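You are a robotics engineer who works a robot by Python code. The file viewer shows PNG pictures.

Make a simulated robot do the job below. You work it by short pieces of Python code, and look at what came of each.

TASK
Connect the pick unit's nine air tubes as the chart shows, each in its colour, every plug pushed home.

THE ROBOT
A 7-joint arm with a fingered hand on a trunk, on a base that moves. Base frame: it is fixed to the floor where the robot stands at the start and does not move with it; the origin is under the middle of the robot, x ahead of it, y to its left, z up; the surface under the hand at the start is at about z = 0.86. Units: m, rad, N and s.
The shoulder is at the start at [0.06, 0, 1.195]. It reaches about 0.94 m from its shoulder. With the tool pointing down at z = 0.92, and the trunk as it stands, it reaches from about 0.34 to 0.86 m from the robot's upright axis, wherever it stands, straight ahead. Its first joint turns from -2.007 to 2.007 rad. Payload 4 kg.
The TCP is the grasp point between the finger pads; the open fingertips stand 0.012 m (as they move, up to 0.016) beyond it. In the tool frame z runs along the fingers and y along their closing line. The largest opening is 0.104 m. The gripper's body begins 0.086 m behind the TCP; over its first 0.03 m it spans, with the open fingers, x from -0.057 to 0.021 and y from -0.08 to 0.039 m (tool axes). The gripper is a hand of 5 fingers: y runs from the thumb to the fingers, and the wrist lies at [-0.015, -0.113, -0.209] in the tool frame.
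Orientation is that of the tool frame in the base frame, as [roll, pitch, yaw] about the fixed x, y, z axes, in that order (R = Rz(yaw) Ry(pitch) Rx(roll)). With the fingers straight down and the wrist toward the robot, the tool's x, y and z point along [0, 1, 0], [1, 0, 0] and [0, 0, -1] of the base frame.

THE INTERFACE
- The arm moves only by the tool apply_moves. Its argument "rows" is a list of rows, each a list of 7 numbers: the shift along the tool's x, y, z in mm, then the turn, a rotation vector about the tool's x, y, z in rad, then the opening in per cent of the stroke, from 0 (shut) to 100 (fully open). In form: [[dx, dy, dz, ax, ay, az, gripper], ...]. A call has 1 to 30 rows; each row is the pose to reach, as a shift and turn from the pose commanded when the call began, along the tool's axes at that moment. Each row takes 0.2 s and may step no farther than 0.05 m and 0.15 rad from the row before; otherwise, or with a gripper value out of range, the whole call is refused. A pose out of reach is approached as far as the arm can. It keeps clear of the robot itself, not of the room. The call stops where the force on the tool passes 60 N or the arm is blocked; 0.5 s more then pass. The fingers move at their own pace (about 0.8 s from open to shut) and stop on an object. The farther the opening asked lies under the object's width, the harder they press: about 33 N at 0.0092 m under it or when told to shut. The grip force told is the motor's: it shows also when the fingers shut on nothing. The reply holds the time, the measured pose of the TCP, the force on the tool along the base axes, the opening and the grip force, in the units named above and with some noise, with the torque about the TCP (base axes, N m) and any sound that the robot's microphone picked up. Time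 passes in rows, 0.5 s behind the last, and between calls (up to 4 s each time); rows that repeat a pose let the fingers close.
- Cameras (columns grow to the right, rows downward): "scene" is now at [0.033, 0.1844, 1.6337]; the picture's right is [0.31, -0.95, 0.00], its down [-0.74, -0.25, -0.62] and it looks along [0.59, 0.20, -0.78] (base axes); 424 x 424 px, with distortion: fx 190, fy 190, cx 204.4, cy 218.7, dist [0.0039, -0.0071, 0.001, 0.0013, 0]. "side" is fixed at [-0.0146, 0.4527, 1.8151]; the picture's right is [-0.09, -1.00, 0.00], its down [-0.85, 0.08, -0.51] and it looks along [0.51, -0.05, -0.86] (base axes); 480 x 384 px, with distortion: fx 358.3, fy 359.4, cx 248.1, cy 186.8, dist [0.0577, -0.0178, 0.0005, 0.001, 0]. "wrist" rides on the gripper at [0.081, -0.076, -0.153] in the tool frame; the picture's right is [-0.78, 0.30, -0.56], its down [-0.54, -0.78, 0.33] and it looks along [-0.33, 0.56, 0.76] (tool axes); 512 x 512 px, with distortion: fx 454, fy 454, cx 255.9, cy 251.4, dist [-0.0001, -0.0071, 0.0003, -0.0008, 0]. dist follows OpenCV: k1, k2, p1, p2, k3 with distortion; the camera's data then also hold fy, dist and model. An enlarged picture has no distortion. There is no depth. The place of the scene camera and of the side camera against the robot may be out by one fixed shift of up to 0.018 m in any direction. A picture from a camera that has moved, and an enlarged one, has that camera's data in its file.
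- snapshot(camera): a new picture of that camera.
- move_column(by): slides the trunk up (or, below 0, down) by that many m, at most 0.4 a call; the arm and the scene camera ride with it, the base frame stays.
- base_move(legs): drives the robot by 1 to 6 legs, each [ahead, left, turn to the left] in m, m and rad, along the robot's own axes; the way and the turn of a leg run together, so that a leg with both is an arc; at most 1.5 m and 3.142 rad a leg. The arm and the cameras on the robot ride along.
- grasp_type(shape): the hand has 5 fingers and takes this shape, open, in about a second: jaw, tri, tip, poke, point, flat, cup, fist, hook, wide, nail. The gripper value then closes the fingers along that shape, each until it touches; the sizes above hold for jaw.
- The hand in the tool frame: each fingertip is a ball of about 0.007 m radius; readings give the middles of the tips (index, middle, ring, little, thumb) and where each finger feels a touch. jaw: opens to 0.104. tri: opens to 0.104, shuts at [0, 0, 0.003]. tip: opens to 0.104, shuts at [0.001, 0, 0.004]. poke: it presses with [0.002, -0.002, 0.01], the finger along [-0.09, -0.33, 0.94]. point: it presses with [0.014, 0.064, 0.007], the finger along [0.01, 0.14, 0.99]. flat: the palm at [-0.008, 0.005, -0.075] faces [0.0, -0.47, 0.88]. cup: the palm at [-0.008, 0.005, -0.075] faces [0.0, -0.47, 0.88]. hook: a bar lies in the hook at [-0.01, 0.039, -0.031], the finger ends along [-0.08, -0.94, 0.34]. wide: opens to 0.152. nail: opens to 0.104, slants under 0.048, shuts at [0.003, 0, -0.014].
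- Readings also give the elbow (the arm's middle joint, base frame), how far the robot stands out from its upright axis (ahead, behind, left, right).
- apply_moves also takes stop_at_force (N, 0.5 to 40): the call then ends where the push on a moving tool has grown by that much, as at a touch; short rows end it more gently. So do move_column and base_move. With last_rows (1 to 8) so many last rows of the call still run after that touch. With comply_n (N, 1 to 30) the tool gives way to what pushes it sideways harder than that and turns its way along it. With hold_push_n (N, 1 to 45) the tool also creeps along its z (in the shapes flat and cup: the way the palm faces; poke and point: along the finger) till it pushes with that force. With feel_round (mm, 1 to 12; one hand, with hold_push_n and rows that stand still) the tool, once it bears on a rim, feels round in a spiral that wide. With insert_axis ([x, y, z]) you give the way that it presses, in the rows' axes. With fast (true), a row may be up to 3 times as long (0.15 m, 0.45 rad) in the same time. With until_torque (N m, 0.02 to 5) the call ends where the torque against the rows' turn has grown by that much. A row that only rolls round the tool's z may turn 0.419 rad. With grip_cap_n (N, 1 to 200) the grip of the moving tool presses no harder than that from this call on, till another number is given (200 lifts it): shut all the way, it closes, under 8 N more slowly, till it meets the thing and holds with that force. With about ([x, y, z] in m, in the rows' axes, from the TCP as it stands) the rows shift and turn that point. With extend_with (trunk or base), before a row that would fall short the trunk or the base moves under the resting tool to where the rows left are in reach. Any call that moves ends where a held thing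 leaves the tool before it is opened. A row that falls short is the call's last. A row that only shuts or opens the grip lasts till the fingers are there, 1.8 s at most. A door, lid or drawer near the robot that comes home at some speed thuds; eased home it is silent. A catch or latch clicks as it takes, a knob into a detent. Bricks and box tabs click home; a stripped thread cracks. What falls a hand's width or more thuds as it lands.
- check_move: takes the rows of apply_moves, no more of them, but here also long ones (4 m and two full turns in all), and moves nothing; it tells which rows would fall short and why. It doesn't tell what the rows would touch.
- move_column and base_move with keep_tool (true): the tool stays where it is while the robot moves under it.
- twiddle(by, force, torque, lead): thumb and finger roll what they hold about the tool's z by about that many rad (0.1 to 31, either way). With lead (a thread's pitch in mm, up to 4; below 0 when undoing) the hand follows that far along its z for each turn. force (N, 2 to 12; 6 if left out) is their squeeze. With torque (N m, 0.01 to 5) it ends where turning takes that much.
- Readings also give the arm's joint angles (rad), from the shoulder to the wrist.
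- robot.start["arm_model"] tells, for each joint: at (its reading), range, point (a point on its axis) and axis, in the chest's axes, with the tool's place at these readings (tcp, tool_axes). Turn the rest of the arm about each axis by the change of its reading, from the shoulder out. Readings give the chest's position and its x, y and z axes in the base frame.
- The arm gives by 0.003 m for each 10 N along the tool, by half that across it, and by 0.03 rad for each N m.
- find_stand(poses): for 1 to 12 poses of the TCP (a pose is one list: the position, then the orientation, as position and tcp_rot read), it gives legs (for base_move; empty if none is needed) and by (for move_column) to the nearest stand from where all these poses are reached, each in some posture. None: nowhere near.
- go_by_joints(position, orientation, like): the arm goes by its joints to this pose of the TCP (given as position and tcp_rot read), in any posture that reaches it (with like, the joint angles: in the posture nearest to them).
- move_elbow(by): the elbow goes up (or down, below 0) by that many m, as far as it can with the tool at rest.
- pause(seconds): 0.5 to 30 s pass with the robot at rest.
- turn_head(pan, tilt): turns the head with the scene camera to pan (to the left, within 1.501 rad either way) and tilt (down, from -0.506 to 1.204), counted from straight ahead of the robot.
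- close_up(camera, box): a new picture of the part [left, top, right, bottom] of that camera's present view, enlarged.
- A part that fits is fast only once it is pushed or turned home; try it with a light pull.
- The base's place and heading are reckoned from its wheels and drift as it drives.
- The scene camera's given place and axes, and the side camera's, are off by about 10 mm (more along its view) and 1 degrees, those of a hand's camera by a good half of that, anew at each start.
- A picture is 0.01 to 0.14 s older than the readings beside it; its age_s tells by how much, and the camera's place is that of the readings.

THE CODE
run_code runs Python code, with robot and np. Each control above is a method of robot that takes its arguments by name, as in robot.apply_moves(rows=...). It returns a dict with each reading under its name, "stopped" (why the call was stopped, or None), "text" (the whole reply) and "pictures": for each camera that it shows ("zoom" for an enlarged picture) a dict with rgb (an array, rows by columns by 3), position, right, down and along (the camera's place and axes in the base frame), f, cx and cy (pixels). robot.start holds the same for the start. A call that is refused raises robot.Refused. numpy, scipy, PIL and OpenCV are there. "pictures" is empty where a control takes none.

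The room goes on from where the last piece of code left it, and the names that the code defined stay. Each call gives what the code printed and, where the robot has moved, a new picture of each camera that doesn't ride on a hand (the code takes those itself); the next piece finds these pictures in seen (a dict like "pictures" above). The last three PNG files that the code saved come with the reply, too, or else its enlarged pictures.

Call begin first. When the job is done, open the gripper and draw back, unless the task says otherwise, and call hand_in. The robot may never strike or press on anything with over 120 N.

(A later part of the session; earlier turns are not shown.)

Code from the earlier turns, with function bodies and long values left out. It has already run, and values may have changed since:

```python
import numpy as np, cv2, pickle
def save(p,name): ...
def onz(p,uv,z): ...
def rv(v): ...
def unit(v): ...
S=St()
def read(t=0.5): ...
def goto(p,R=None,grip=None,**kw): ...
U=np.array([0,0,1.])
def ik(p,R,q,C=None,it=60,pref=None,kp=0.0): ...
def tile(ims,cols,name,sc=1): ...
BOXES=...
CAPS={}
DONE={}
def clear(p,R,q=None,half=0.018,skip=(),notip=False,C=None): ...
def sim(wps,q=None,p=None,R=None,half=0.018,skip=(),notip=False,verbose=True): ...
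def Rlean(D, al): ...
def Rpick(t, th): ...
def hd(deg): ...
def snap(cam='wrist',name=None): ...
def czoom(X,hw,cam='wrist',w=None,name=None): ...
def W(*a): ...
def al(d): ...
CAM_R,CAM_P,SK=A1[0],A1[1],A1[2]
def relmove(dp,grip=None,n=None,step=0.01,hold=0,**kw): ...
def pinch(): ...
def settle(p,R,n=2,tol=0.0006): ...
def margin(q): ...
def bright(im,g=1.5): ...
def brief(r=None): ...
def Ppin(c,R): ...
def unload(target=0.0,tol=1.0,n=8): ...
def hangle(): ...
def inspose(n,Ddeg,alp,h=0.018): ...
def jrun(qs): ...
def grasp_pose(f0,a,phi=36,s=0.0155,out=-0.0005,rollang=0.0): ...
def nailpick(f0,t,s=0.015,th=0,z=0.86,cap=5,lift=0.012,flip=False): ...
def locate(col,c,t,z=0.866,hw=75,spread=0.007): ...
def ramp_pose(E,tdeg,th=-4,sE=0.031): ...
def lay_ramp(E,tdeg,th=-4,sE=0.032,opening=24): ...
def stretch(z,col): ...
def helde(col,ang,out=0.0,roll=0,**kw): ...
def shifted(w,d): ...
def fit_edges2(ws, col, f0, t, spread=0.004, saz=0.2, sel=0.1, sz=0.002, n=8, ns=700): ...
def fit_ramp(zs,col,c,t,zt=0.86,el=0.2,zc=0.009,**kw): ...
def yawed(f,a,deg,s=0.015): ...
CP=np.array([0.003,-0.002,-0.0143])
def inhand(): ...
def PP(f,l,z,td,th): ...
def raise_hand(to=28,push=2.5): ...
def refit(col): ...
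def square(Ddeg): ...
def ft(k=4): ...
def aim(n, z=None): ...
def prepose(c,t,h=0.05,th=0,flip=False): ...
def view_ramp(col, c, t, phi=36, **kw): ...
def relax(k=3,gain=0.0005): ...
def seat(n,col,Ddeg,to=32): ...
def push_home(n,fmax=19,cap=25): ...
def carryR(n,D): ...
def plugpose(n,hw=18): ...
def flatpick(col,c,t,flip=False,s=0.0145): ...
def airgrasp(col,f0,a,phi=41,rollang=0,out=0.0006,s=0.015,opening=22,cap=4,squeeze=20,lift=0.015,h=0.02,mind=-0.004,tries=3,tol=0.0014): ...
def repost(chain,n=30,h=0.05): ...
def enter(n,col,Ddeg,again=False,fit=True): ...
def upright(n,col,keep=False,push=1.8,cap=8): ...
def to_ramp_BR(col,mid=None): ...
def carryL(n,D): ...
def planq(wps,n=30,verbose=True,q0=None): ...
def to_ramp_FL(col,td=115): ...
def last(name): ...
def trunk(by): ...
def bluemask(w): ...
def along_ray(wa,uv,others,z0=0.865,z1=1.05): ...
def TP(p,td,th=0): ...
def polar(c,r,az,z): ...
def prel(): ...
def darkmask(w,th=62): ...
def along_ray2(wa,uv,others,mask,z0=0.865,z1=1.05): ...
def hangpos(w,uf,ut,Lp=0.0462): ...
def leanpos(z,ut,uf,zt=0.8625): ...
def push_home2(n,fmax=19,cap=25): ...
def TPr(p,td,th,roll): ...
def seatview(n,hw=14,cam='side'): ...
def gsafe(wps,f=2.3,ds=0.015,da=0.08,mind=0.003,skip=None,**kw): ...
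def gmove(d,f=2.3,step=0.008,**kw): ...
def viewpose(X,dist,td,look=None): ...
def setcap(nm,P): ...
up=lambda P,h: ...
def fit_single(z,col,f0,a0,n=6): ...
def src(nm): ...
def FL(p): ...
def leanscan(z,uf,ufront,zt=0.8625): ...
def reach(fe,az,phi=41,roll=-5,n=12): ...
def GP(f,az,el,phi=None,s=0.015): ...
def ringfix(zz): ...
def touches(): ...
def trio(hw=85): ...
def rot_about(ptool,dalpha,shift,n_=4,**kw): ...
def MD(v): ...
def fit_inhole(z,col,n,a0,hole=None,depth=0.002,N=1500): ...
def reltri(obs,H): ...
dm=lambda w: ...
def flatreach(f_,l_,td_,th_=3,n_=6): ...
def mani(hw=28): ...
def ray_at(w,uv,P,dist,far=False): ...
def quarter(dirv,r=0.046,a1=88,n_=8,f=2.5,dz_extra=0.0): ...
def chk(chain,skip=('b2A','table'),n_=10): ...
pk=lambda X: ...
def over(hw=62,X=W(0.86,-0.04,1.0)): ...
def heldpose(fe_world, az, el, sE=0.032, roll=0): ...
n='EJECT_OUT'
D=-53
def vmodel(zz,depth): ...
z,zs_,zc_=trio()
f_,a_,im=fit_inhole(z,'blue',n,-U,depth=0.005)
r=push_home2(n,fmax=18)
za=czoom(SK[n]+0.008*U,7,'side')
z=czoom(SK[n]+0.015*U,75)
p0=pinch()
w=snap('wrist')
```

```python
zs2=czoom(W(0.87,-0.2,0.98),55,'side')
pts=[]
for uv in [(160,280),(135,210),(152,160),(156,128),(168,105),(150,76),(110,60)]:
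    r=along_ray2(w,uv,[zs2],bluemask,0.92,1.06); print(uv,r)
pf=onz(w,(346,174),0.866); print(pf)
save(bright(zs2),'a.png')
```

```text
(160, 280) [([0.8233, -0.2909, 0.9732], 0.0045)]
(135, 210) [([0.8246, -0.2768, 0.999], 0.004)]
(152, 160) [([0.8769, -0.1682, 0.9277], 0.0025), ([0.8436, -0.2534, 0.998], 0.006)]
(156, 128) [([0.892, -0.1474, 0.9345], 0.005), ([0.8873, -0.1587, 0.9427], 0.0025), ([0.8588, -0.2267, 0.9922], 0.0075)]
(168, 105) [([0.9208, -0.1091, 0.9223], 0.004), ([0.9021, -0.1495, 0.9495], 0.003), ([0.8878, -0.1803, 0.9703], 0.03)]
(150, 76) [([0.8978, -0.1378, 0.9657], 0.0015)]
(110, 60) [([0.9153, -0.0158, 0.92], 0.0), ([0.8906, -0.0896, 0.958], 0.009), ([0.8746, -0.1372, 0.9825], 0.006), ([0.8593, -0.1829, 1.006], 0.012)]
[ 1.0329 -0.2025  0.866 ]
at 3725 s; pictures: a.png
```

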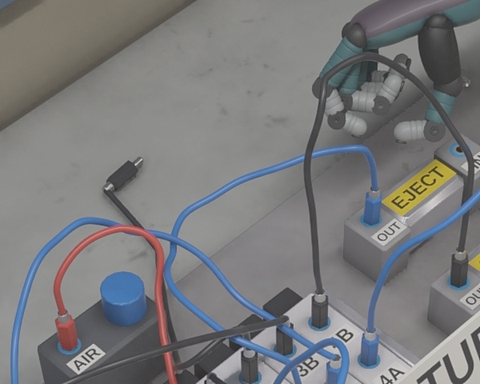

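```python
setcap('b2A',[(0.732,-0.12,0.95),(0.80,-0.12,0.96),(0.86,-0.115,0.962),(0.898,-0.138,0.966),(0.89,-0.18,0.972),(0.859,-0.227,0.992),(0.8436,-0.253,0.998),(0.8246,-0.277,0.999),(0.8233,-0.291,0.973),(0.8237,-0.294,0.95)])
print([k for k in BOXES if 'plug' in k],[k for k in CAPS if 'plug' in k], list(DONE))
c0=W(1.03,-0.222,0.866); t0=hd(-87); sk=('k2B','table','plate')
Rf=Rpick(t0,al(2)); Rr=Rpick(hd(-12),al(0)); a_=unit(hd(-12)-0.2*U); pg,Rg,nr=grasp_pose(W(0.915,-0.375,0.8725)+0.032*a_,a_,phi=41,rollang=-3)
Ri=Rlean(hd(-62),al(52))
chain=[(Ppin(c0+0.10*U+W(0,-0.03,0),Rf),Rf),(Ppin(c0,Rf),Rf),(Ppin(W(1.01,-0.29,0.89),Rpick(hd(-50),al(2))),Rpick(hd(-50),al(2))),(Ppin(W(0.933,-0.379,0.872),Rr),Rr),(pg+0.03*U,Rg),(pg,Rg),(pg+0.08*U+W(0.02,0,0),Rg),(SK['EJECT_IN']+W(0.05,-0.02,0.08),Ri),(SK['EJECT_IN']+0.024*U-Ri@CP,Ri)]
q1=S.q.copy(); p_,R_=S.p,S.R
for w_ in [(S.p+W(0.06,0,0.05),S.R)]+chain:
    r_,e_,q1=sim([w_],q=q1,p=p_,R=R_,verbose=False,skip=sk); p_,R_=w_; print(round(e_,4),np.round(q1,2),round(margin(q1),2),r_[:3])
```

```text
[] [] ['AIR', 'P', 'CLAMP_OUT', '1A', 'CLAMP_IN', '1B', 'LIFT_OUT', '2A', '2B', '3A', 'LIFT_IN', '3B', '4A', '4B', 'GATE_IN', 'GATE_OUT', 'EJECT_OUT']
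0.0 [ 0.96  1.51  0.57  0.77  0.25  1.38 -1.33] 0.62 [(0.0431, 'plugEJECT_OUT', 'tip'), (0.0457, 'b2A', 'tip'), (0.0487, 'carriage', 'upper')]
0.0 [ 0.58  1.21  0.33  1.35  0.38  0.03 -0.99] 1.3 [(0.0522, 'carriage', 'upper'), (0.0684, 'k4B', 'cam'), (0.0816, 'b2A', 'thumb')]
0.0 [ 0.56  1.47  0.4   1.22  0.33 -0.1  -1.03] 1.19 [(0.019, 'k4B', 'forearm'), (0.0343, 'b2A', 'cam'), (0.0425, 'blue2', 'cam')]
0.0 [ 0.83  1.58  0.66  0.94 -0.04  0.56 -1.53] 0.91 [(0.0179, 'k4B', 'forearm'), (0.0254, 'b2A', 'cam'), (0.0433, 'carriage', 'upper')]
0.0001 [ 0.79  1.82  0.71  0.3  -0.18  1.39 -2.14] 0.27 [(0.0045, 'carriage', 'upper'), (0.0364, 'b2A', 'cam'), (0.0567, 'plugEJECT_OUT', 'cam')]
0.0 [ 1.18  1.63  0.85  1.08 -0.2   0.72 -2.51] 0.49 [(0.0147, 'carriage', 'upper'), (0.0183, 'b4A', 'cam'), (0.0247, 'plugGATE_IN', 'cam')]
0.0 [ 1.17  1.7   0.85  1.   -0.2   0.72 -2.55] 0.45 [(0.0169, 'plugGATE_IN', 'cam'), (0.0185, 'b4A', 'cam'), (0.0267, 'carriage', 'upper')]
0.0 [ 1.16  1.53  0.86  1.1  -0.18  0.75 -2.44] 0.56 [(0.0217, 'b4A', 'cam'), (0.0223, 'plugGATE_IN', 'cam'), (0.0328, 'carriage', 'upper')]
0.1427 [ 0.79  1.97  0.76  0.03  0.14  2.01 -1.01] 0.0 [(-0.0213, 'carriage', 'upper'), (0.0199, 'b4A', 'forearm'), (0.0269, 'chart', 'upper')]
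0.1168 [ 1.06  1.85  0.7   0.34  0.06  1.7  -1.16] 0.3 [(-0.0223, 'carriage', 'upper'), (0.0122, 'EJECT_IN', 'knuckle'), (0.0176, 'EJECT', 'tip')]
at 3725 s; pictures: none, as the robot has not moved
```

```python
qg=np.array([1.1,1.6,0.5,0.9,0.3,1.3,-1.2])
for D_ in (-62,-70,-80,-90,-100):
    for al_ in (36,48,58):
        R_=Rlean(hd(D_),al(al_)); p_=SK['EJECT_IN']+0.021*U-R_@CP; q_,e_=ik(p_,R_,qg,it=150)
        print(D_,al_,round(e_,4),np.round(q_,2),round(margin(q_),2),[(round(d,4),a,b) for d,a,b in clear(p_,R_,q_,0.012,('k2B',),False)[:4]])
for l_ in (-0.35,-0.365,-0.38):
    for td_,th_ in ((-10,0),(-10,5),(-20,0),(-20,5)):
        R_=Rpick(hd(td_),al(th_)); p_=Ppin(W(0.933,l_-0.004,0.872),R_); q_,e_=ik(p_,R_,np.array([0.8,1.7,0.6,0.6,-0.1,1.1,-2.1]),it=150)
        print(l_,td_,th_,round(e_,4),round(margin(q_),2),[(round(d,4),a,b) for d,a,b in clear(p_,R_,q_,0.018,sk,False)[:3]])
```

```text
-62 36 0.0001 [ 1.13  1.58  0.49  0.81  0.22  1.28 -1.39] 0.72 [(0.0125, 'EJECT_IN', 'tip'), (0.014, 'EJECT', 'tip'), (0.0253, 'rodE', 'tip'), (0.043, 'carriage', 'upper')]
-62 48 0.0 [ 1.06  1.76  0.49  0.48  0.25  1.59 -1.25] 0.42 [(0.0124, 'EJECT_IN', 'knuckle'), (0.0139, 'carriage', 'upper'), (0.014, 'EJECT', 'tip'), (0.0199, 'rodE', 'knuckle')]
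-62 58 0.0867 [ 0.9   2.07  0.54  0.03  0.32  2.01 -1.06] 0.0 [(-0.0416, 'carriage', 'upper'), (-0.0023, 'b4A', 'forearm'), (0.0076, 'EJECT_IN', 'knuckle'), (0.0131, 'chart', 'upper')]
-70 36 0.0001 [ 1.19  1.55  0.49  0.93  0.27  1.15 -1.35] 0.77 [(0.0125, 'EJECT_IN', 'tip'), (0.0138, 'EJECT', 'tip'), (0.0253, 'rodE', 'knuckle'), (0.0431, 'GATE_IN', 'thumb')]
-70 48 0.0 [ 1.14  1.69  0.49  0.67  0.3   1.43 -1.23] 0.58 [(0.0125, 'EJECT_IN', 'tip'), (0.0138, 'EJECT', 'tip'), (0.0164, 'rodE', 'knuckle'), (0.0277, 'carriage', 'upper')]
-70 58 0.0 [ 1.07  1.86  0.51  0.35  0.34  1.69 -1.1 ] 0.31 [(-0.0042, 'carriage', 'upper'), (0.0089, 'EJECT_IN', 'knuckle'), (0.0093, 'rodE', 'knuckle'), (0.0138, 'EJECT', 'tip')]
-80 36 0.0 [ 1.26  1.5   0.51  1.07  0.34  0.98 -1.32] 0.7 [(0.0125, 'EJECT_IN', 'tip'), (0.0136, 'EJECT', 'tip'), (0.0229, 'rodE', 'knuckle'), (0.0415, 'GATE_IN', 'thumb')]
-80 48 0.0001 [ 1.22  1.63  0.51  0.86  0.36  1.23 -1.21] 0.73 [(0.0118, 'rodE', 'knuckle'), (0.0125, 'EJECT_IN', 'tip'), (0.0136, 'EJECT', 'tip'), (0.0377, 'carriage', 'upper')]
-80 58 0.0 [ 1.19  1.75  0.51  0.64  0.4   1.45 -1.1 ] 0.56 [(0.0033, 'rodE', 'knuckle'), (0.0106, 'EJECT_IN', 'knuckle'), (0.0136, 'EJECT', 'tip'), (0.0181, 'carriage', 'upper')]
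-90 36 0.0001 [ 1.33  1.47  0.54  1.21  0.41  0.8  -1.3 ] 0.63 [(0.0125, 'EJECT_IN', 'tip'), (0.0135, 'EJECT', 'tip'), (0.022, 'rodE', 'knuckle'), (0.0379, 'plugGATE_IN', 'thumb')]
-90 48 0.0 [ 1.31  1.58  0.53  1.03  0.43  1.04 -1.2 ] 0.65 [(0.0104, 'rodE', 'knuckle'), (0.0125, 'EJECT_IN', 'tip'), (0.0135, 'EJECT', 'tip'), (0.0381, 'plugGATE_IN', 'thumb')]
-90 58 0.0 [ 1.28  1.68  0.53  0.86  0.46  1.24 -1.11] 0.67 [(0.0012, 'rodE', 'knuckle'), (0.0109, 'EJECT_IN', 'knuckle'), (0.0135, 'EJECT', 'tip'), (0.0304, 'carriage', 'upper')]
-100 36 0.0 [ 1.4   1.46  0.58  1.34  0.48  0.61 -1.31] 0.56 [(0.0125, 'EJECT_IN', 'tip'), (0.0135, 'EJECT', 'tip'), (0.022, 'rodE', 'knuckle'), (0.0319, 'b4A', 'cam')]
-100 48 0.0 [ 1.39  1.55  0.57  1.18  0.51  0.85 -1.22] 0.56 [(0.0104, 'rodE', 'knuckle'), (0.0125, 'EJECT_IN', 'tip'), (0.0135, 'EJECT', 'tip'), (0.0333, 'plugGATE_IN', 'thumb')]
-100 58 0.0 [ 1.38  1.64  0.57  1.04  0.53  1.04 -1.14] 0.58 [(0.0012, 'rodE', 'knuckle'), (0.011, 'EJECT_IN', 'knuckle'), (0.0135, 'EJECT', 'tip'), (0.0326, 'plugGATE_IN', 'thumb')]
-0.35 -10 0 0.0001 0.44 [(0.0166, 'carriage', 'upper'), (0.0722, 'EJECT_IN', 'thumb'), (0.0771, 'b4A', 'cam')]
-0.35 -10 5 0.0 0.59 [(0.0229, 'carriage', 'upper'), (0.0638, 'b4A', 'cam'), (0.0676, 'EJECT_IN', 'thumb')]
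-0.35 -20 0 0.0 0.6 [(0.024, 'carriage', 'upper'), (0.0644, 'b4A', 'cam'), (0.0657, 'EJECT_IN', 'thumb')]
-0.35 -20 5 0.0001 0.73 [(0.0299, 'carriage', 'upper'), (0.0515, 'b4A', 'cam'), (0.0613, 'EJECT_IN', 'thumb')]
-0.365 -10 0 0.0 0.32 [(0.0098, 'carriage', 'upper'), (0.0712, 'b4A', 'forearm'), (0.0722, 'EJECT_IN', 'thumb')]
-0.365 -10 5 0.0001 0.5 [(0.018, 'carriage', 'upper'), (0.0676, 'EJECT_IN', 'thumb'), (0.0684, 'b4A', 'cam')]
-0.365 -20 0 0.0 0.52 [(0.0191, 'carriage', 'upper'), (0.0657, 'EJECT_IN', 'thumb'), (0.0665, 'b4A', 'cam')]
-0.365 -20 5 0.0 0.66 [(0.0259, 'carriage', 'upper'), (0.0532, 'b4A', 'cam'), (0.0613, 'EJECT_IN', 'thumb')]
-0.38 -10 0 0.0001 0.12 [(-0.0008, 'carriage', 'upper'), (0.0539, 'b4A', 'forearm'), (0.0539, 'chart', 'upper')]
-0.38 -10 5 0.0 0.4 [(0.0119, 'carriage', 'upper'), (0.0681, 'EJECT_IN', 'thumb'), (0.0749, 'b4A', 'cam')]
-0.38 -20 0 0.0 0.41 [(0.0131, 'carriage', 'upper'), (0.066, 'EJECT_IN', 'thumb'), (0.0709, 'b4A', 'cam')]
-0.38 -20 5 0.0001 0.58 [(0.0212, 'carriage', 'upper'), (0.0575, 'b4A', 'cam'), (0.0616, 'EJECT_IN', 'thumb')]
at 3725 s; pictures: none, as the robot has not moved
```

```python
relmove(0*U,grip=24,n=1)
gsafe([(S.p+W(0.06,0,0.05),S.R),chain[0]],ds=0.02,f=2.5); gsafe([prepose(c0,t0,h=0.05,th=3)],mind=0.0)
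f0,t0,sc,im=locate('black',c0,t0); w=snap('wrist'); tile([bright(w),im],2,'a.png'); print(S.q)
```

```text
lying [ 1.0352 -0.2337  0.866 ] az -83.7 score 0.87
[ 0.559  1.365  0.367  1.29   0.333 -0.079 -0.997]
at 3738 s; pictures: scene, side, a.png
```

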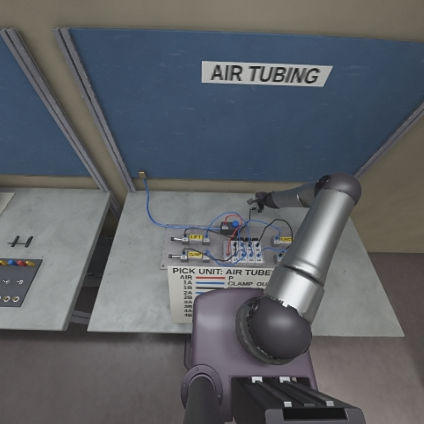

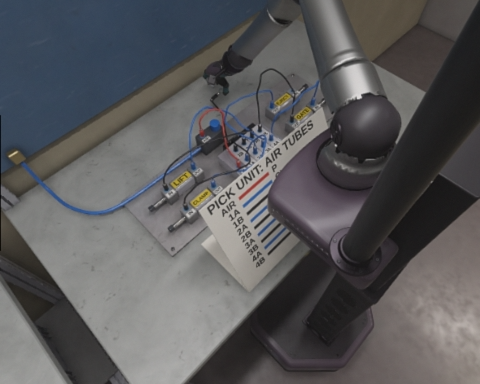

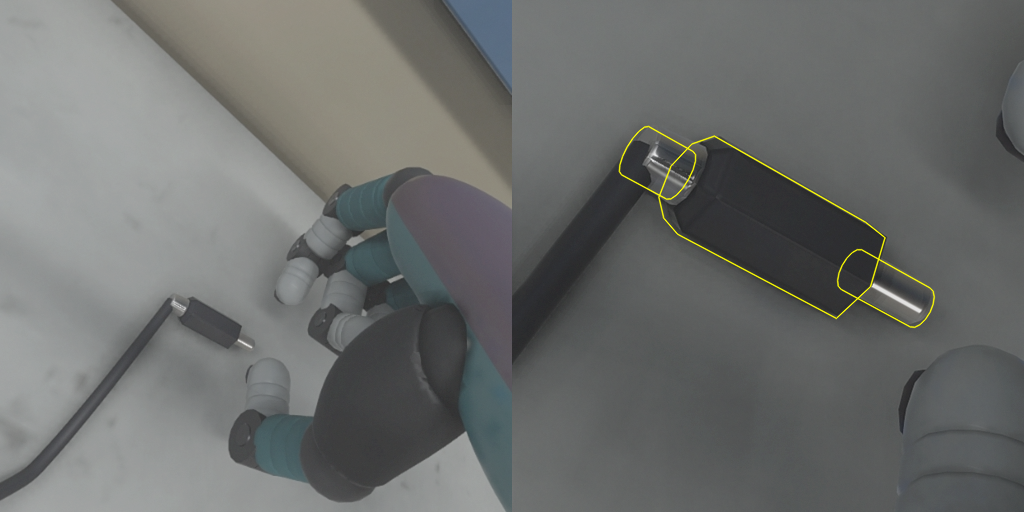

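```python
nailpick(f0,t0,s=0.014,th=3,cap=5,lift=0.012)
im=helde('black',4); print(inhand()[:2],S.q); w=snap('wrist'); tile([im,bright(w)],2,'a.png')
```

```text
STOPPED stopped in row 10: touch
t 3747.7 p [ 1.0351 -0.2259  0.8523] F [ 0.1 -0.3  2.7] w 0.009 gf 5.3 tips [4.0, 10.3, -14.5, 2.8, -13.2, -14.8] i[4, 7, -12] t[3, -9, -13]
t 3748.6 p [ 1.0349 -0.2244  0.8645] F [ 0.3 -0.3 -0.4] w 0.0081 gf 5.0 tips [4.0, 10.3, -14.5, 3.8, -13.0, -15.8] i[2, 5, -10] t[2, -8, -11]
held: angle 1.0 yaw 5.1 out 3.2 y -0.6 front 10.2 roll -28 score 0.72 tip [-19.   -0.6 -10.7]
(0.0031874810754340746, 0.010106587556080158) [ 0.559  1.44   0.394  1.227  0.276 -0.061 -1.019]
at 3749 s; pictures: scene, side, a.png
```

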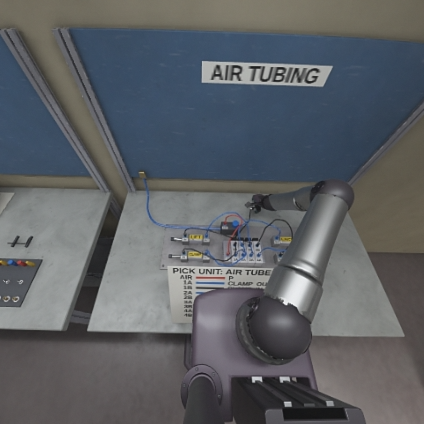

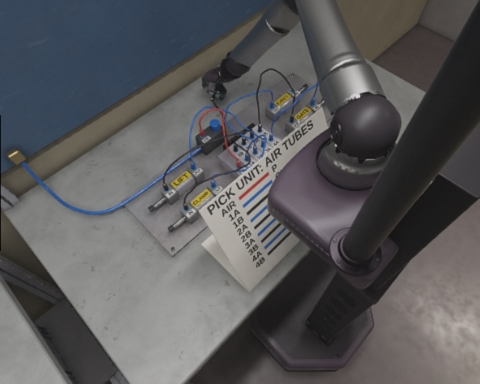

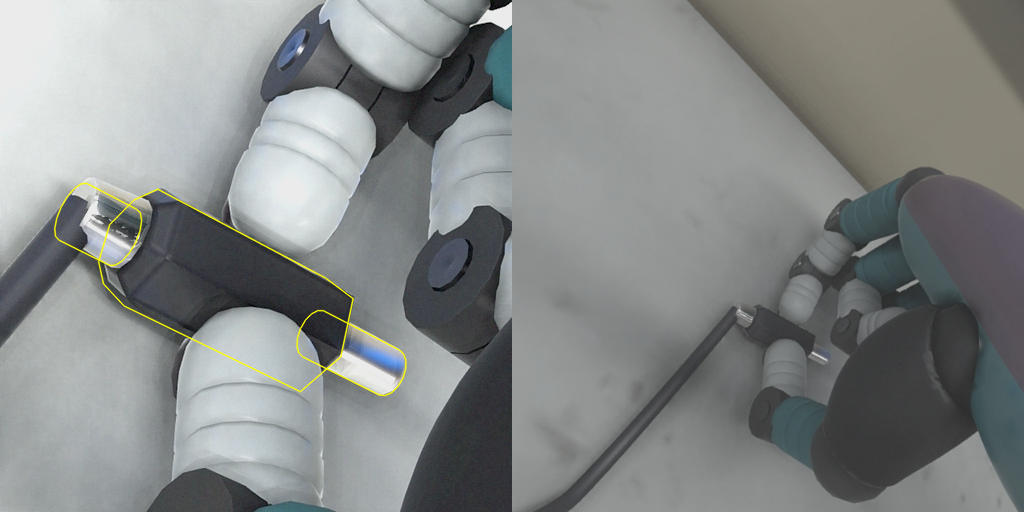

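```python
def pinpose(x,y,z,td,th=4):
    R=Rpick(hd(td),al(th)); return Ppin(W(x,y,z),R),R
gsafe([pinpose(1.025,-0.27,0.882,-68)],ds=0.008,da=0.06,f=2.5,mind=0.0); brief()
if S.w>0.004: gsafe([pinpose(0.995,-0.325,0.884,-42)],ds=0.008,da=0.06,f=2.5,mind=0.0); brief()
im=helde('black',2,out=0.002,front=0.011); w=snap('wrist'); print(S.q); tile([im,bright(w),over(X=W(0.9,-0.2,0.93))[0]],3,'a.png')
```

```text
t 3751.1 p [ 1.0256 -0.2752  0.8681] F [-0.5  0.4  0.3] w 0.0075 gf 5.0 tips [3.0, 10.6, -13.6, 3.8, -12.7, -14.6] i[1, 4, -10] t[2, -8, -10]
t 3754.2 p [ 0.9978 -0.3278  0.87  ] F [0.5 0.5 0.7] w 0.0075 gf 5.5 tips [3.0, 10.6, -13.6, 3.8, -12.7, -14.6] i[1, 4, -10] t[2, -8, -11]
held: angle -2.6 yaw 2.3 out 5.5 y 0.5 front 11.7 roll 28 score 0.78 tip [-20.9  -0.6  -9.9]
[ 0.883  1.639  0.719  0.84  -0.099  0.712 -1.702]
at 3754 s; pictures: scene, side, a.png
```

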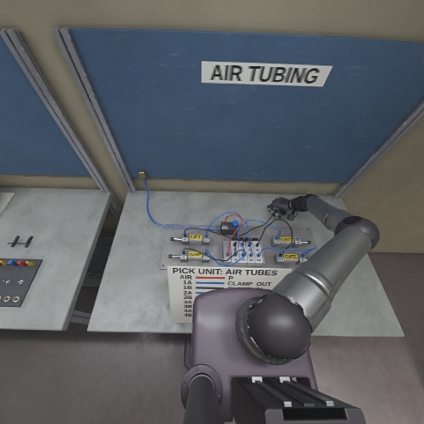

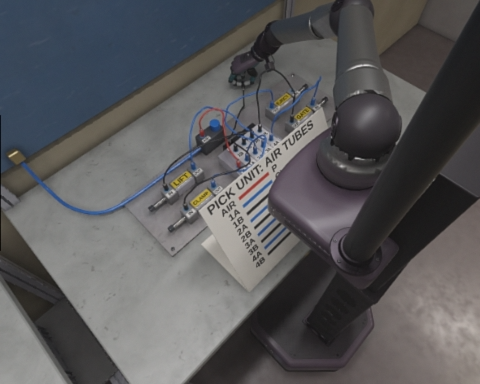

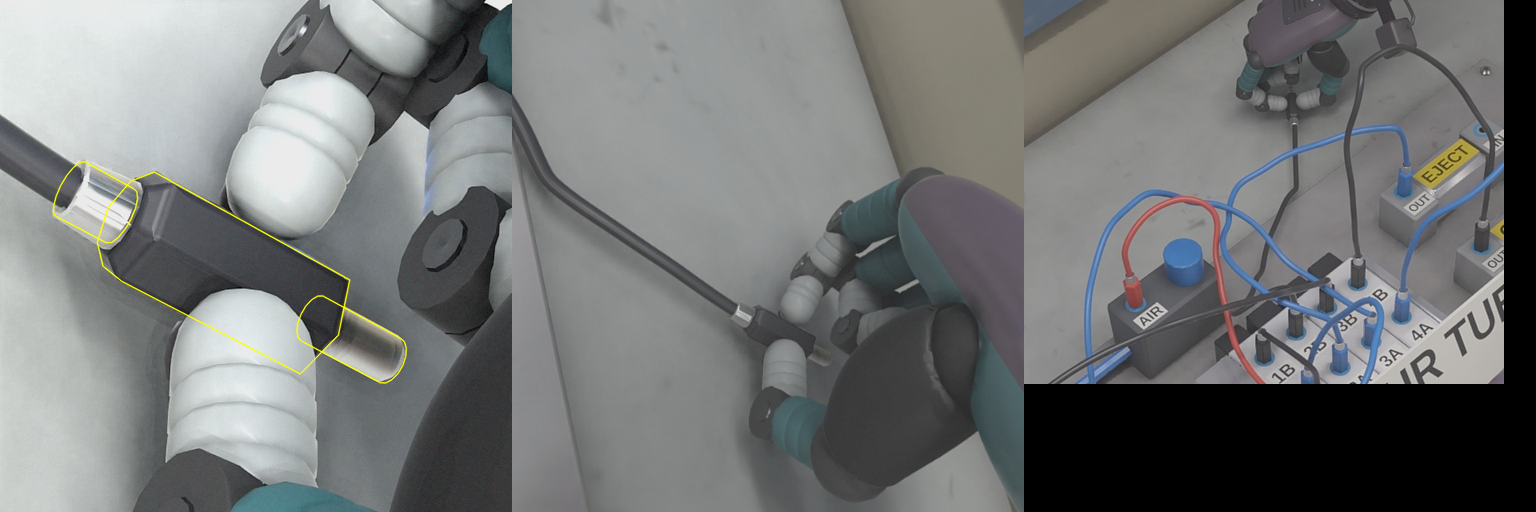

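```python
gsafe([pinpose(0.955,-0.362,0.89,-15,3)],ds=0.008,da=0.06,f=2.5,mind=0.0); brief()
assert S.w>0.004
im=helde('black',0,out=0.004,front=0.0115); print(S.q)
print(sim([ramp_pose(W(0.915,-0.358,0.8725),-10,1,0.032)],verbose=False,skip=('k2B',)))
f_,a_=lay_ramp(W(0.915,-0.358,0.8725),-10,th=1)
relmove(0.028*U+0.012*unit(a_*[1,1,0]),step=0.007); w=snap('wrist'); z=czoom(W(0.93,-0.365,0.868),75); tile([im,bright(w),bright(z)],3,'a.png')
```

```text
t 3757.2 p [ 0.9592 -0.362   0.8753] F [0.  1.1 0. ] w 0.0074 gf 5.2 tips [4.0, 9.8, -14.0, 3.8, -12.7, -14.6] i[1, 4, -10] t[0, -9, -11]
held: angle -4.5 yaw -0.6 out 4.4 y 0.3 front 10.5 roll -16 score 0.58 tip [-19.8  -2.  -11.7]
[ 0.822  1.744  0.737  0.469 -0.178  1.257 -2.079]
([(0.0098, 'plate', 'thumb'), (0.0106, 'table', 'tip'), (0.013, 'carriage', 'upper'), (0.0752, 'EJECT_IN', 'thumb')], np.float64(1.0457357916157071e-06), array([ 0.8209,  1.7617,  0.7194,  0.458 , -0.2013,  1.3146, -2.1322]))
t 3764.7 p [ 0.9399 -0.3606  0.8617] F [-0.2  0.3  1.5] w 0.0074 gf 5.2 tips [2.7, 10.5, -14.5, 1.7, -13.3, -16.1] i[1, 5, -10] t[0, -6, -10]
ferrule at [ 0.9157 -0.3581  0.8696]
at 3767 s; pictures: scene, side, a.png
```

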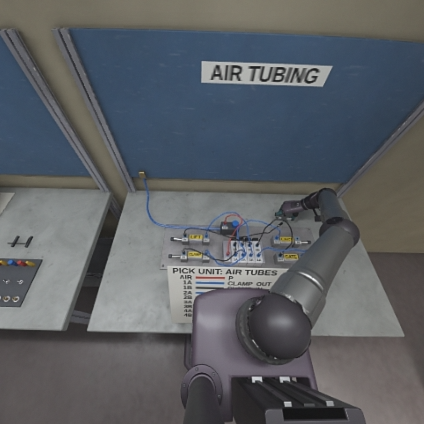

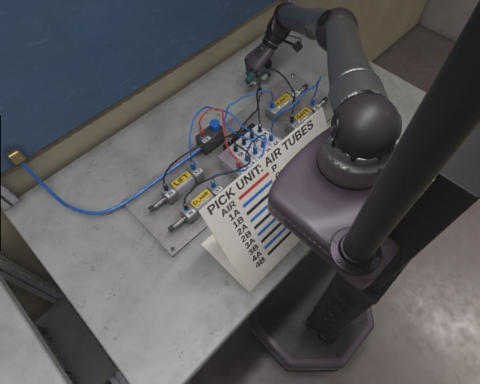

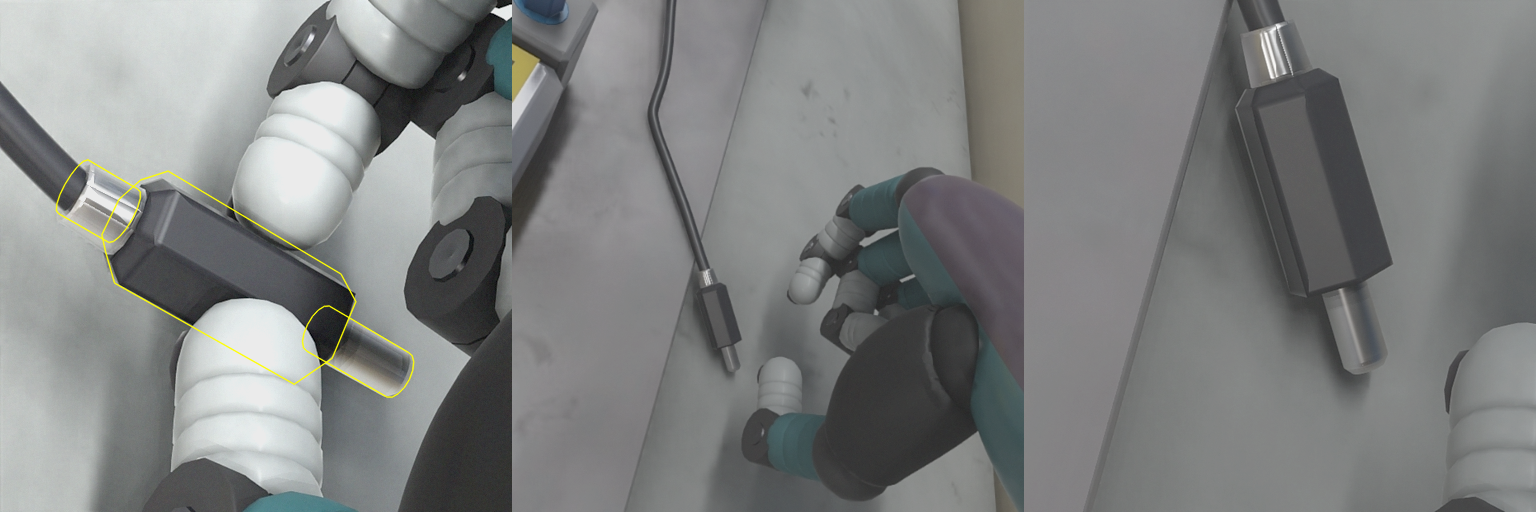

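```python
pf=onz(z,(242,28),0.871); pt=onz(z,(338,362),0.864); tt=unit((pt-pf)*[1,1,0]); cg=pf+0.021*tt; print(pf,pt,np.degrees(np.arctan2(tt[1],tt[0])))
zA=z; a_=unit(hd(-30)-0.2*U); pg,Rg,nr=grasp_pose(W(cg[0],cg[1],0.869)+0.015*a_,a_,phi=41,rollang=-3)
print(sim([(pg-0.036*nr+0.003*hd(-30),Rg)],verbose=False,skip=('k2B',)))
gsafe([(pg-0.036*nr+0.003*hd(-30),Rg)],ds=0.012,mind=0.0,grip=24); relmove(0*U,n=1,hold=2); read(); zB=czoom(cg,65)
f1,a1,fl,ims=fit_ramp([zA,zB],'black',cg,tt); tile(ims,2,'a.png')
```

```text
[ 0.9194 -0.3384  0.871 ] [ 0.9466 -0.3731  0.864 ] -51.92987449945874
([(0.0223, 'k4B', 'cam'), (0.0279, 'carriage', 'upper'), (0.0291, 'b4A', 'cam'), (0.0316, 'plate', 'thumb')], np.float64(3.079513702333445e-05), array([ 1.1946,  1.5669,  0.8232,  1.2925, -0.1919,  0.3345, -2.2348]))
ramp f [ 0.9402 -0.3646  0.8661] az -49.6 el -10.7 mid z 0.8690 flat 5 score 0.84 shift [ 0.2 -0.2]
at 3771 s; pictures: scene, side, a.png
```

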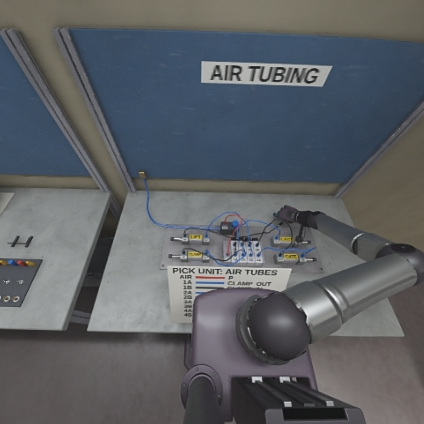

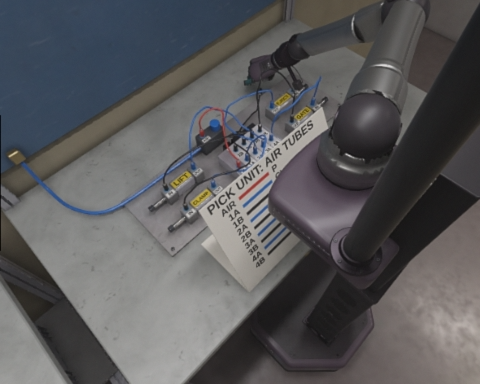

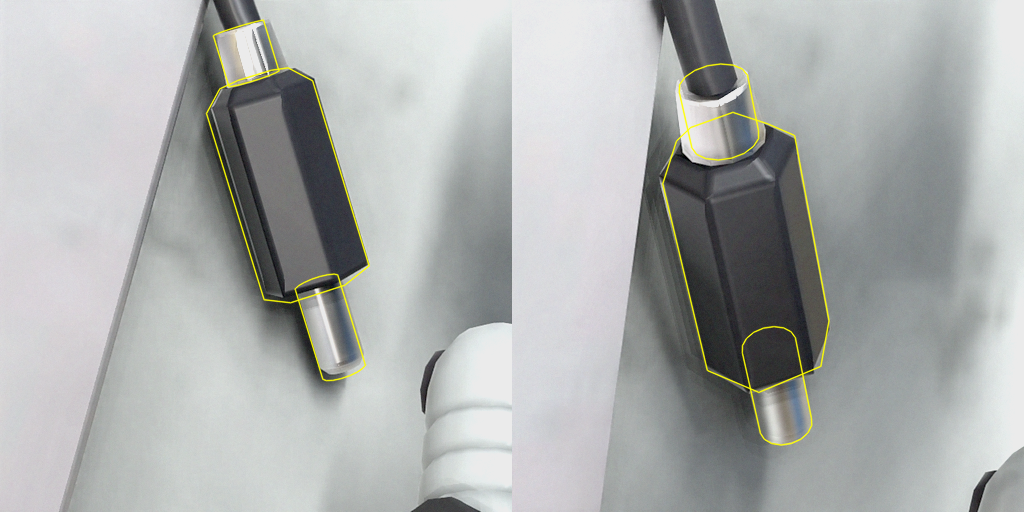

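```python
s_=0.015; cP=f1-s_*a1; print(cP)
for daz in (20,25,30,35):
    for ra in (-2.5,-5):
        a2=rv(U*al(daz))@a1; pg,Rg,nr=grasp_pose(cP+s_*a2,a2,phi=41,s=s_,out=0.0004,rollang=ra); q,e=ik(pg,Rg,S.q); print(daz,ra,[(round(d,4),a,b) for d,a,b in clear(pg,Rg,q,0.018,('k2B',),False)[:4]])
```

```text
[ 0.9307 -0.3534  0.8689]
20 -2.5 [(-0.0047, 'plate', 'thumb'), (0.0005, 'table', 'tip'), (0.0142, 'b4A', 'forearm'), (0.023, 'plugGATE_IN', 'cam')]
20 -5 [(-0.0035, 'plate', 'thumb'), (-0.0003, 'table', 'tip'), (0.0195, 'b4A', 'forearm'), (0.024, 'k4B', 'cam')]
25 -2.5 [(-0.004, 'plate', 'thumb'), (0.0005, 'table', 'tip'), (0.0127, 'plugGATE_IN', 'cam'), (0.0145, 'b4A', 'cam')]
25 -5 [(-0.0029, 'plate', 'thumb'), (-0.0003, 'table', 'tip'), (0.0162, 'plugGATE_IN', 'cam'), (0.0174, 'b4A', 'cam')]
30 -2.5 [(-0.0036, 'plate', 'thumb'), (0.0005, 'table', 'tip'), (0.0058, 'plugGATE_IN', 'cam'), (0.0071, 'b4A', 'cam')]
30 -5 [(-0.0019, 'plate', 'thumb'), (-0.0003, 'table', 'tip'), (0.0084, 'plugGATE_IN', 'cam'), (0.0096, 'b4A', 'cam')]
35 -2.5 [(-0.0027, 'plate', 'thumb'), (0.0005, 'table', 'tip'), (0.0045, 'plugGATE_IN', 'cam'), (0.0059, 'b4A', 'cam')]
35 -5 [(-0.0011, 'plate', 'thumb'), (-0.0003, 'table', 'tip'), (0.0061, 'plugGATE_IN', 'cam'), (0.0075, 'b4A', 'cam')]
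at 3771 s; pictures: none, as the robot has not moved
```

```python
s_=0.014; cP=f1-s_*a1; a2=rv(U*al(29))@a1; f2=cP+s_*a2
pg,Rg,nr=grasp_pose(f2,a2,phi=43,s=s_,out=0.0003,rollang=-4.5); q,e=ik(pg,Rg,S.q); print([(round(d,4),a,b) for d,a,b in clear(pg,Rg,q,0.018,('k2B',),False)[:4]])
gsafe([(pg-0.02*nr,Rg)],grip=23,mind=-0.004,ds=0.01); settle(pg-0.02*nr,Rg)
goto(pg-0.009*nr,Rg,ds=0.004,stop_at_force=2.0)
w=snap('wrist'); cp=np.array([0.003,-0.001,-0.0145]); e=((w['tp']+w['tR']@cp)+(S.p+S.R@cp))/2-(pg+Rg@cp); el=e-nr*(e@nr)
if np.linalg.norm(el)>0.0004: relmove(-el,n=1)
r=relmove(-nr*(e@nr),step=0.001,stop_at_force=2.0); print('left over %.1f mm'%((pg-S.p)@nr*1000), touches())
z0=czoom(cP,90)
relmove(0*U,grip=0,n=1,hold=5,grip_cap_n=4); brief(); im=helde('black',43,wide=1.2,front=s_); print(inhand()[:2]); tile([stretch(z0,'black'),im],2,'a.png')
```

```text
[(-0.0026, 'plate', 'thumb'), (-0.0004, 'table', 'tip'), (0.0058, 'plugGATE_IN', 'cam'), (0.0082, 'b4A', 'cam')]
left over 1.9 mm ['mean force: [0.29, 0.08, -0.02]', 'gripper_width: 0.0247']
t 3779.7 p [ 0.9397 -0.3577  0.8605] F [ 0.1  0.  -0. ] w 0.008 gf 4.3 tips [3.0, 10.6, -12.6, 3.3, -14.2, -14.8] i[4, 4, -14] t[1, -9, -12]
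held: angle 40.9 yaw -6.3 out -0.1 y 0.2 front 12.8 roll 3 score 0.52 tip [-15.7  -4.5   1.8]
(-0.00010731149146481851, 0.01279525544228746)
at 3780 s; pictures: scene, side, a.png
```

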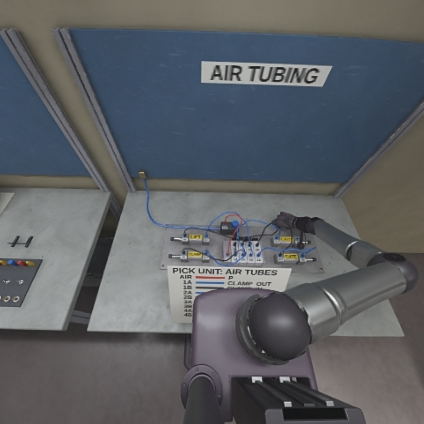

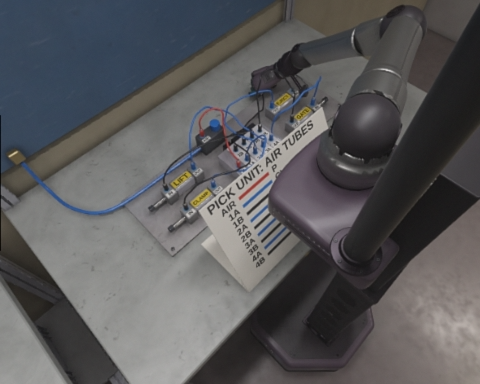

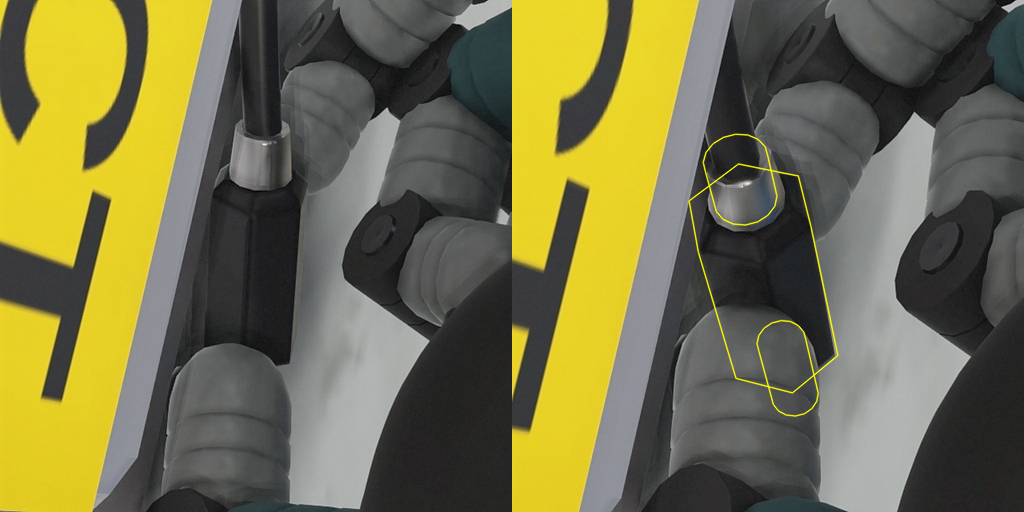

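```python
relmove(0*U,n=1,hold=4,grip_cap_n=20); brief(); gmove(W(0.004,0,0.015),step=0.005,f=3); brief(); im=helde('black',40,front=0.013); print(inhand()[:2]); save(im,'a.png')
n='EJECT_IN'; D=-76
wp=[GP((0.955,-0.375,0.93),-35,-15),GP((0.945,-0.385,1.0),-52,-28),GP((0.905,-0.40,1.03),-68,-50),GP((0.86,-0.40,1.0),-76,-72),inspose(n,D,48,0.04)]
q_=S.q.copy(); p_,R_=S.p,S.R
for w_ in wp:
    r_,e_,q_=sim([w_],q=q_,p=p_,R=R_,verbose=False,skip=('k2B',)); p_,R_=w_; print(round(e_,4),np.round(q_,2),round(margin(q_),2),r_[:3], round(float(np.linalg.norm(p_-W(0.82,-0.13,0.95))),3))
```

```text
t 3785.2 p [ 0.9396 -0.3576  0.8607] F [-0.1 -0.   0.2] w 0.0059 gf 19.7 tips [3.5, 8.7, -13.9, 3.1, -12.5, -14.4] i[2, 4, -11] t[2, -8, -11]
t 3786.5 p [ 0.9448 -0.3575  0.8735] F [-0.4  0.3 -0.1] w 0.0058 gf 19.8 tips [4.3, 9.0, -13.5, 3.1, -12.5, -14.4] i[2, 4, -11] t[1, -8, -11]
held: angle 41.7 yaw -1.4 out 0.9 y 0.2 front 13.8 roll -2 score 0.63 tip [-15.6  -2.4   3.5]
(0.0009349146149960517, 0.013758562428077548)
0.0 [ 1.21  1.5   0.83  1.31 -0.14  0.35 -2.12] 0.75 [(0.0166, 'b4A', 'cam'), (0.0204, 'plugGATE_IN', 'cam'), (0.0217, 'k4B', 'cam')] 0.276
0.0 [ 1.12  1.23  0.68  1.38  0.04  0.39 -1.71] 0.84 [(0.019, 'k4B', 'cam'), (0.0417, 'b4A', 'cam'), (0.0532, 'carriage', 'upper')] 0.281
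0.0 [ 1.13  1.17  0.58  1.29  0.2   0.69 -1.38] 0.82 [(0.0545, 'k4B', 'cam'), (0.0687, 'carriage', 'upper'), (0.0921, 'b4A', 'cam')] 0.285
0.0 [ 1.21  1.33  0.56  1.14  0.29  0.97 -1.25] 0.75 [(0.0615, 'carriage', 'upper'), (0.0778, 'b4A', 'thumb'), (0.091, 'plugGATE_IN', 'thumb')] 0.269
0.0 [ 1.22  1.55  0.53  0.88  0.32  1.3  -1.17] 0.7 [(0.0445, 'b4A', 'thumb'), (0.046, 'plugGATE_IN', 'thumb'), (0.0462, 'carriage', 'upper')] 0.26
at 3787 s; pictures: scene, side, a.png
```

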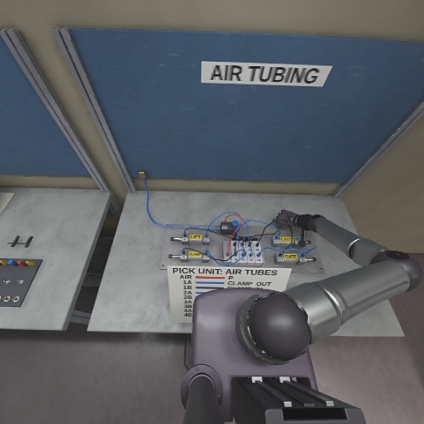

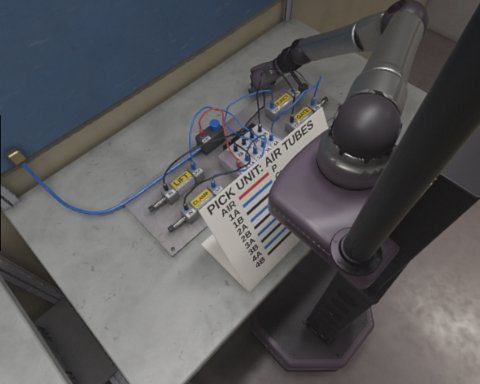

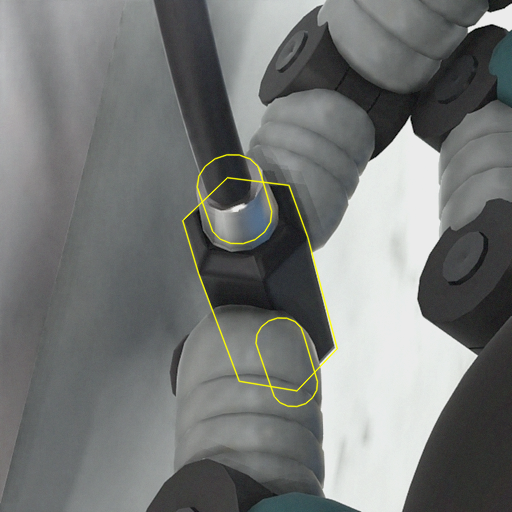

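```python
import inspect
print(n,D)
for nm in ['gsafe','gmove','refit','enter','square','inspose','push_home2','unload','relmove','raise_hand','prel','trio','fit_inhole','seatview']:
    try:
        print(src(nm))
    except Exception as e:
        print(nm,e)
```

```text
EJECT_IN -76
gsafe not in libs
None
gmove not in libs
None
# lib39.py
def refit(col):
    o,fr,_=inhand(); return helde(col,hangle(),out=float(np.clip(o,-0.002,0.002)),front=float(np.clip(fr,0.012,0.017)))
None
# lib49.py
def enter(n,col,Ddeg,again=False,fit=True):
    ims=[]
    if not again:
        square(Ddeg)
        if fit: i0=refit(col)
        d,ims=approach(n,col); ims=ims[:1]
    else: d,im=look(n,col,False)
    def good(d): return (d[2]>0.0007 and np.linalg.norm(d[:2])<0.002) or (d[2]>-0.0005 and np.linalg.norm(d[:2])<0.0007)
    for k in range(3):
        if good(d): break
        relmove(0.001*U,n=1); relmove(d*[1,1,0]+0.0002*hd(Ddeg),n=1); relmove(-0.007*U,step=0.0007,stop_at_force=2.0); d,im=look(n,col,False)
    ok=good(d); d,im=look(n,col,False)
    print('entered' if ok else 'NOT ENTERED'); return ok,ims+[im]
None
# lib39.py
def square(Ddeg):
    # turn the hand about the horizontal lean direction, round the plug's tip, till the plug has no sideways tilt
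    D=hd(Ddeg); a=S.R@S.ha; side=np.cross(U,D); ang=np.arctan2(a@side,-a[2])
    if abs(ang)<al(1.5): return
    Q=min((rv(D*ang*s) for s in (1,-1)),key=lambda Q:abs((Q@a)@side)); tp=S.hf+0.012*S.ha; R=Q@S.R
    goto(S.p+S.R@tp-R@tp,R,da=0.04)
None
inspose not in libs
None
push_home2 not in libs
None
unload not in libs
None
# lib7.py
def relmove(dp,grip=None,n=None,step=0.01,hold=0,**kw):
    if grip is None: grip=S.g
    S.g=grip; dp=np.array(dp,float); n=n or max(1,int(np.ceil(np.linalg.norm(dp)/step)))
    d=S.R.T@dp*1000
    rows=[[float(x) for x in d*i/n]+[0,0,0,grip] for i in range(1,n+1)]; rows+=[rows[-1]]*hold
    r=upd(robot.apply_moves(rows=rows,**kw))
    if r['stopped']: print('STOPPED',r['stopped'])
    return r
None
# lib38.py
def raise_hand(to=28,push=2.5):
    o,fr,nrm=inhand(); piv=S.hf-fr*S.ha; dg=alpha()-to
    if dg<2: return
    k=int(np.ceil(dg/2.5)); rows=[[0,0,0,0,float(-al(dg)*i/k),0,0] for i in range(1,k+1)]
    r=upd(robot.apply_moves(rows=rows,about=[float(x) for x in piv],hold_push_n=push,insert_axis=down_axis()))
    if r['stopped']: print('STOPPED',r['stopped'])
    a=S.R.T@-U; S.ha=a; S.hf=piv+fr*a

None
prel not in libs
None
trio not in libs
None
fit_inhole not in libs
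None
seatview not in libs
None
at 3787 s; pictures: none, as the robot has not moved
```

```python
print(len(wp))
r=gsafe(wp[0:1],f=2.5,ds=0.01); print(r if not isinstance(r,dict) else r['stopped'])
brief()
```

```text
5
None
t 3791.1 p [ 0.9504 -0.3722  0.9225] F [ 1.6 -0.3 -0.5] w 0.0055 gf 19.8 tips [4.0, 8.2, -14.8, 4.6, -13.4, -15.2] i[1, 4, -11] t[2, -8, -11]
at 3791 s; pictures: scene, side
```

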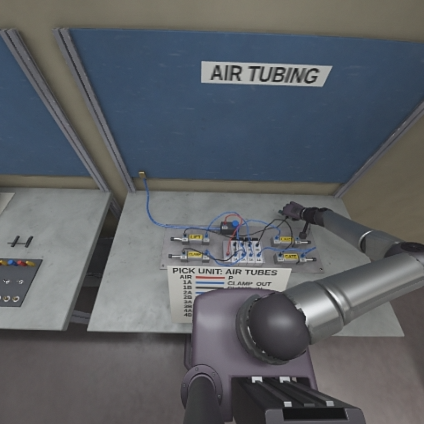

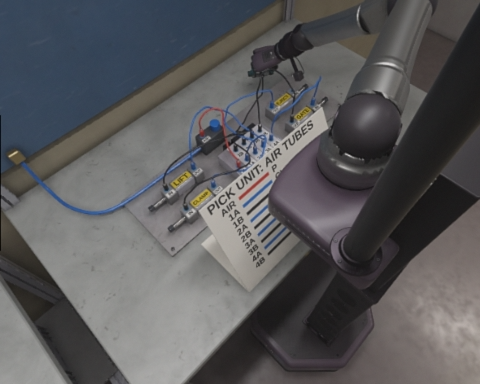

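```python
z=robot.close_up(camera='side',box=[215,35,335,155])['pictures']['zoom']['rgb']
w=robot.snapshot(camera='wrist')['pictures']['wrist']['rgb']
from PIL import Image
Image.fromarray(z).save('a.png'); Image.fromarray(w).save('b.png')
print(S.p, hangle())
```

```text
[ 0.9504 -0.3722  0.9225] 41.68688723068228
at 3791 s; pictures: a.png, b.png
```

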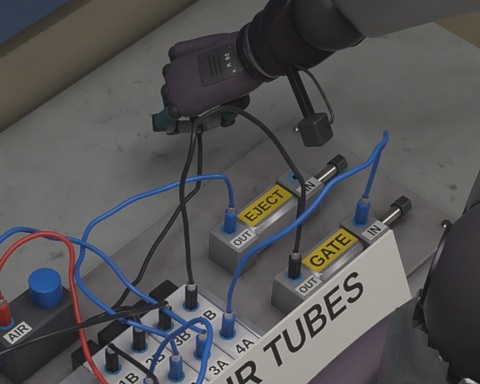

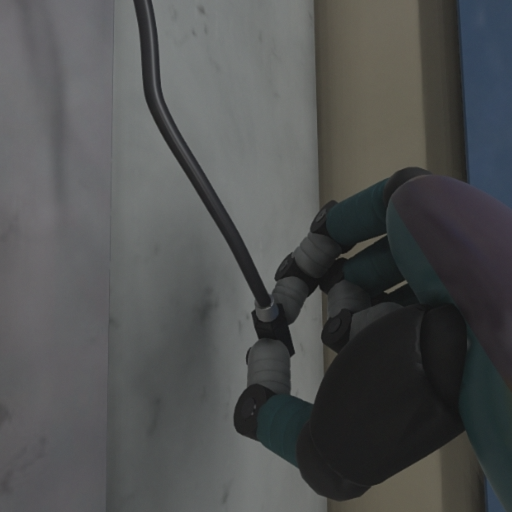

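```python
r=gsafe(wp[1:2],f=2.5,ds=0.01); brief()
z=robot.close_up(camera='side',box=[215,25,345,155])['pictures']['zoom']['rgb']
w=robot.snapshot(camera='wrist')['pictures']['wrist']['rgb']
Image.fromarray(z).save('a.png'); Image.fromarray(w).save('b.png')
```

```text
t 3794.5 p [ 0.9434 -0.3797  0.9957] F [-0.4  1.   0. ] w 0.0055 gf 19.9 tips [4.0, 8.2, -14.8, 4.6, -13.4, -15.2] i[2, 4, -11] t[1, -8, -11]
at 3794 s; pictures: scene, side, a.png, b.png
```

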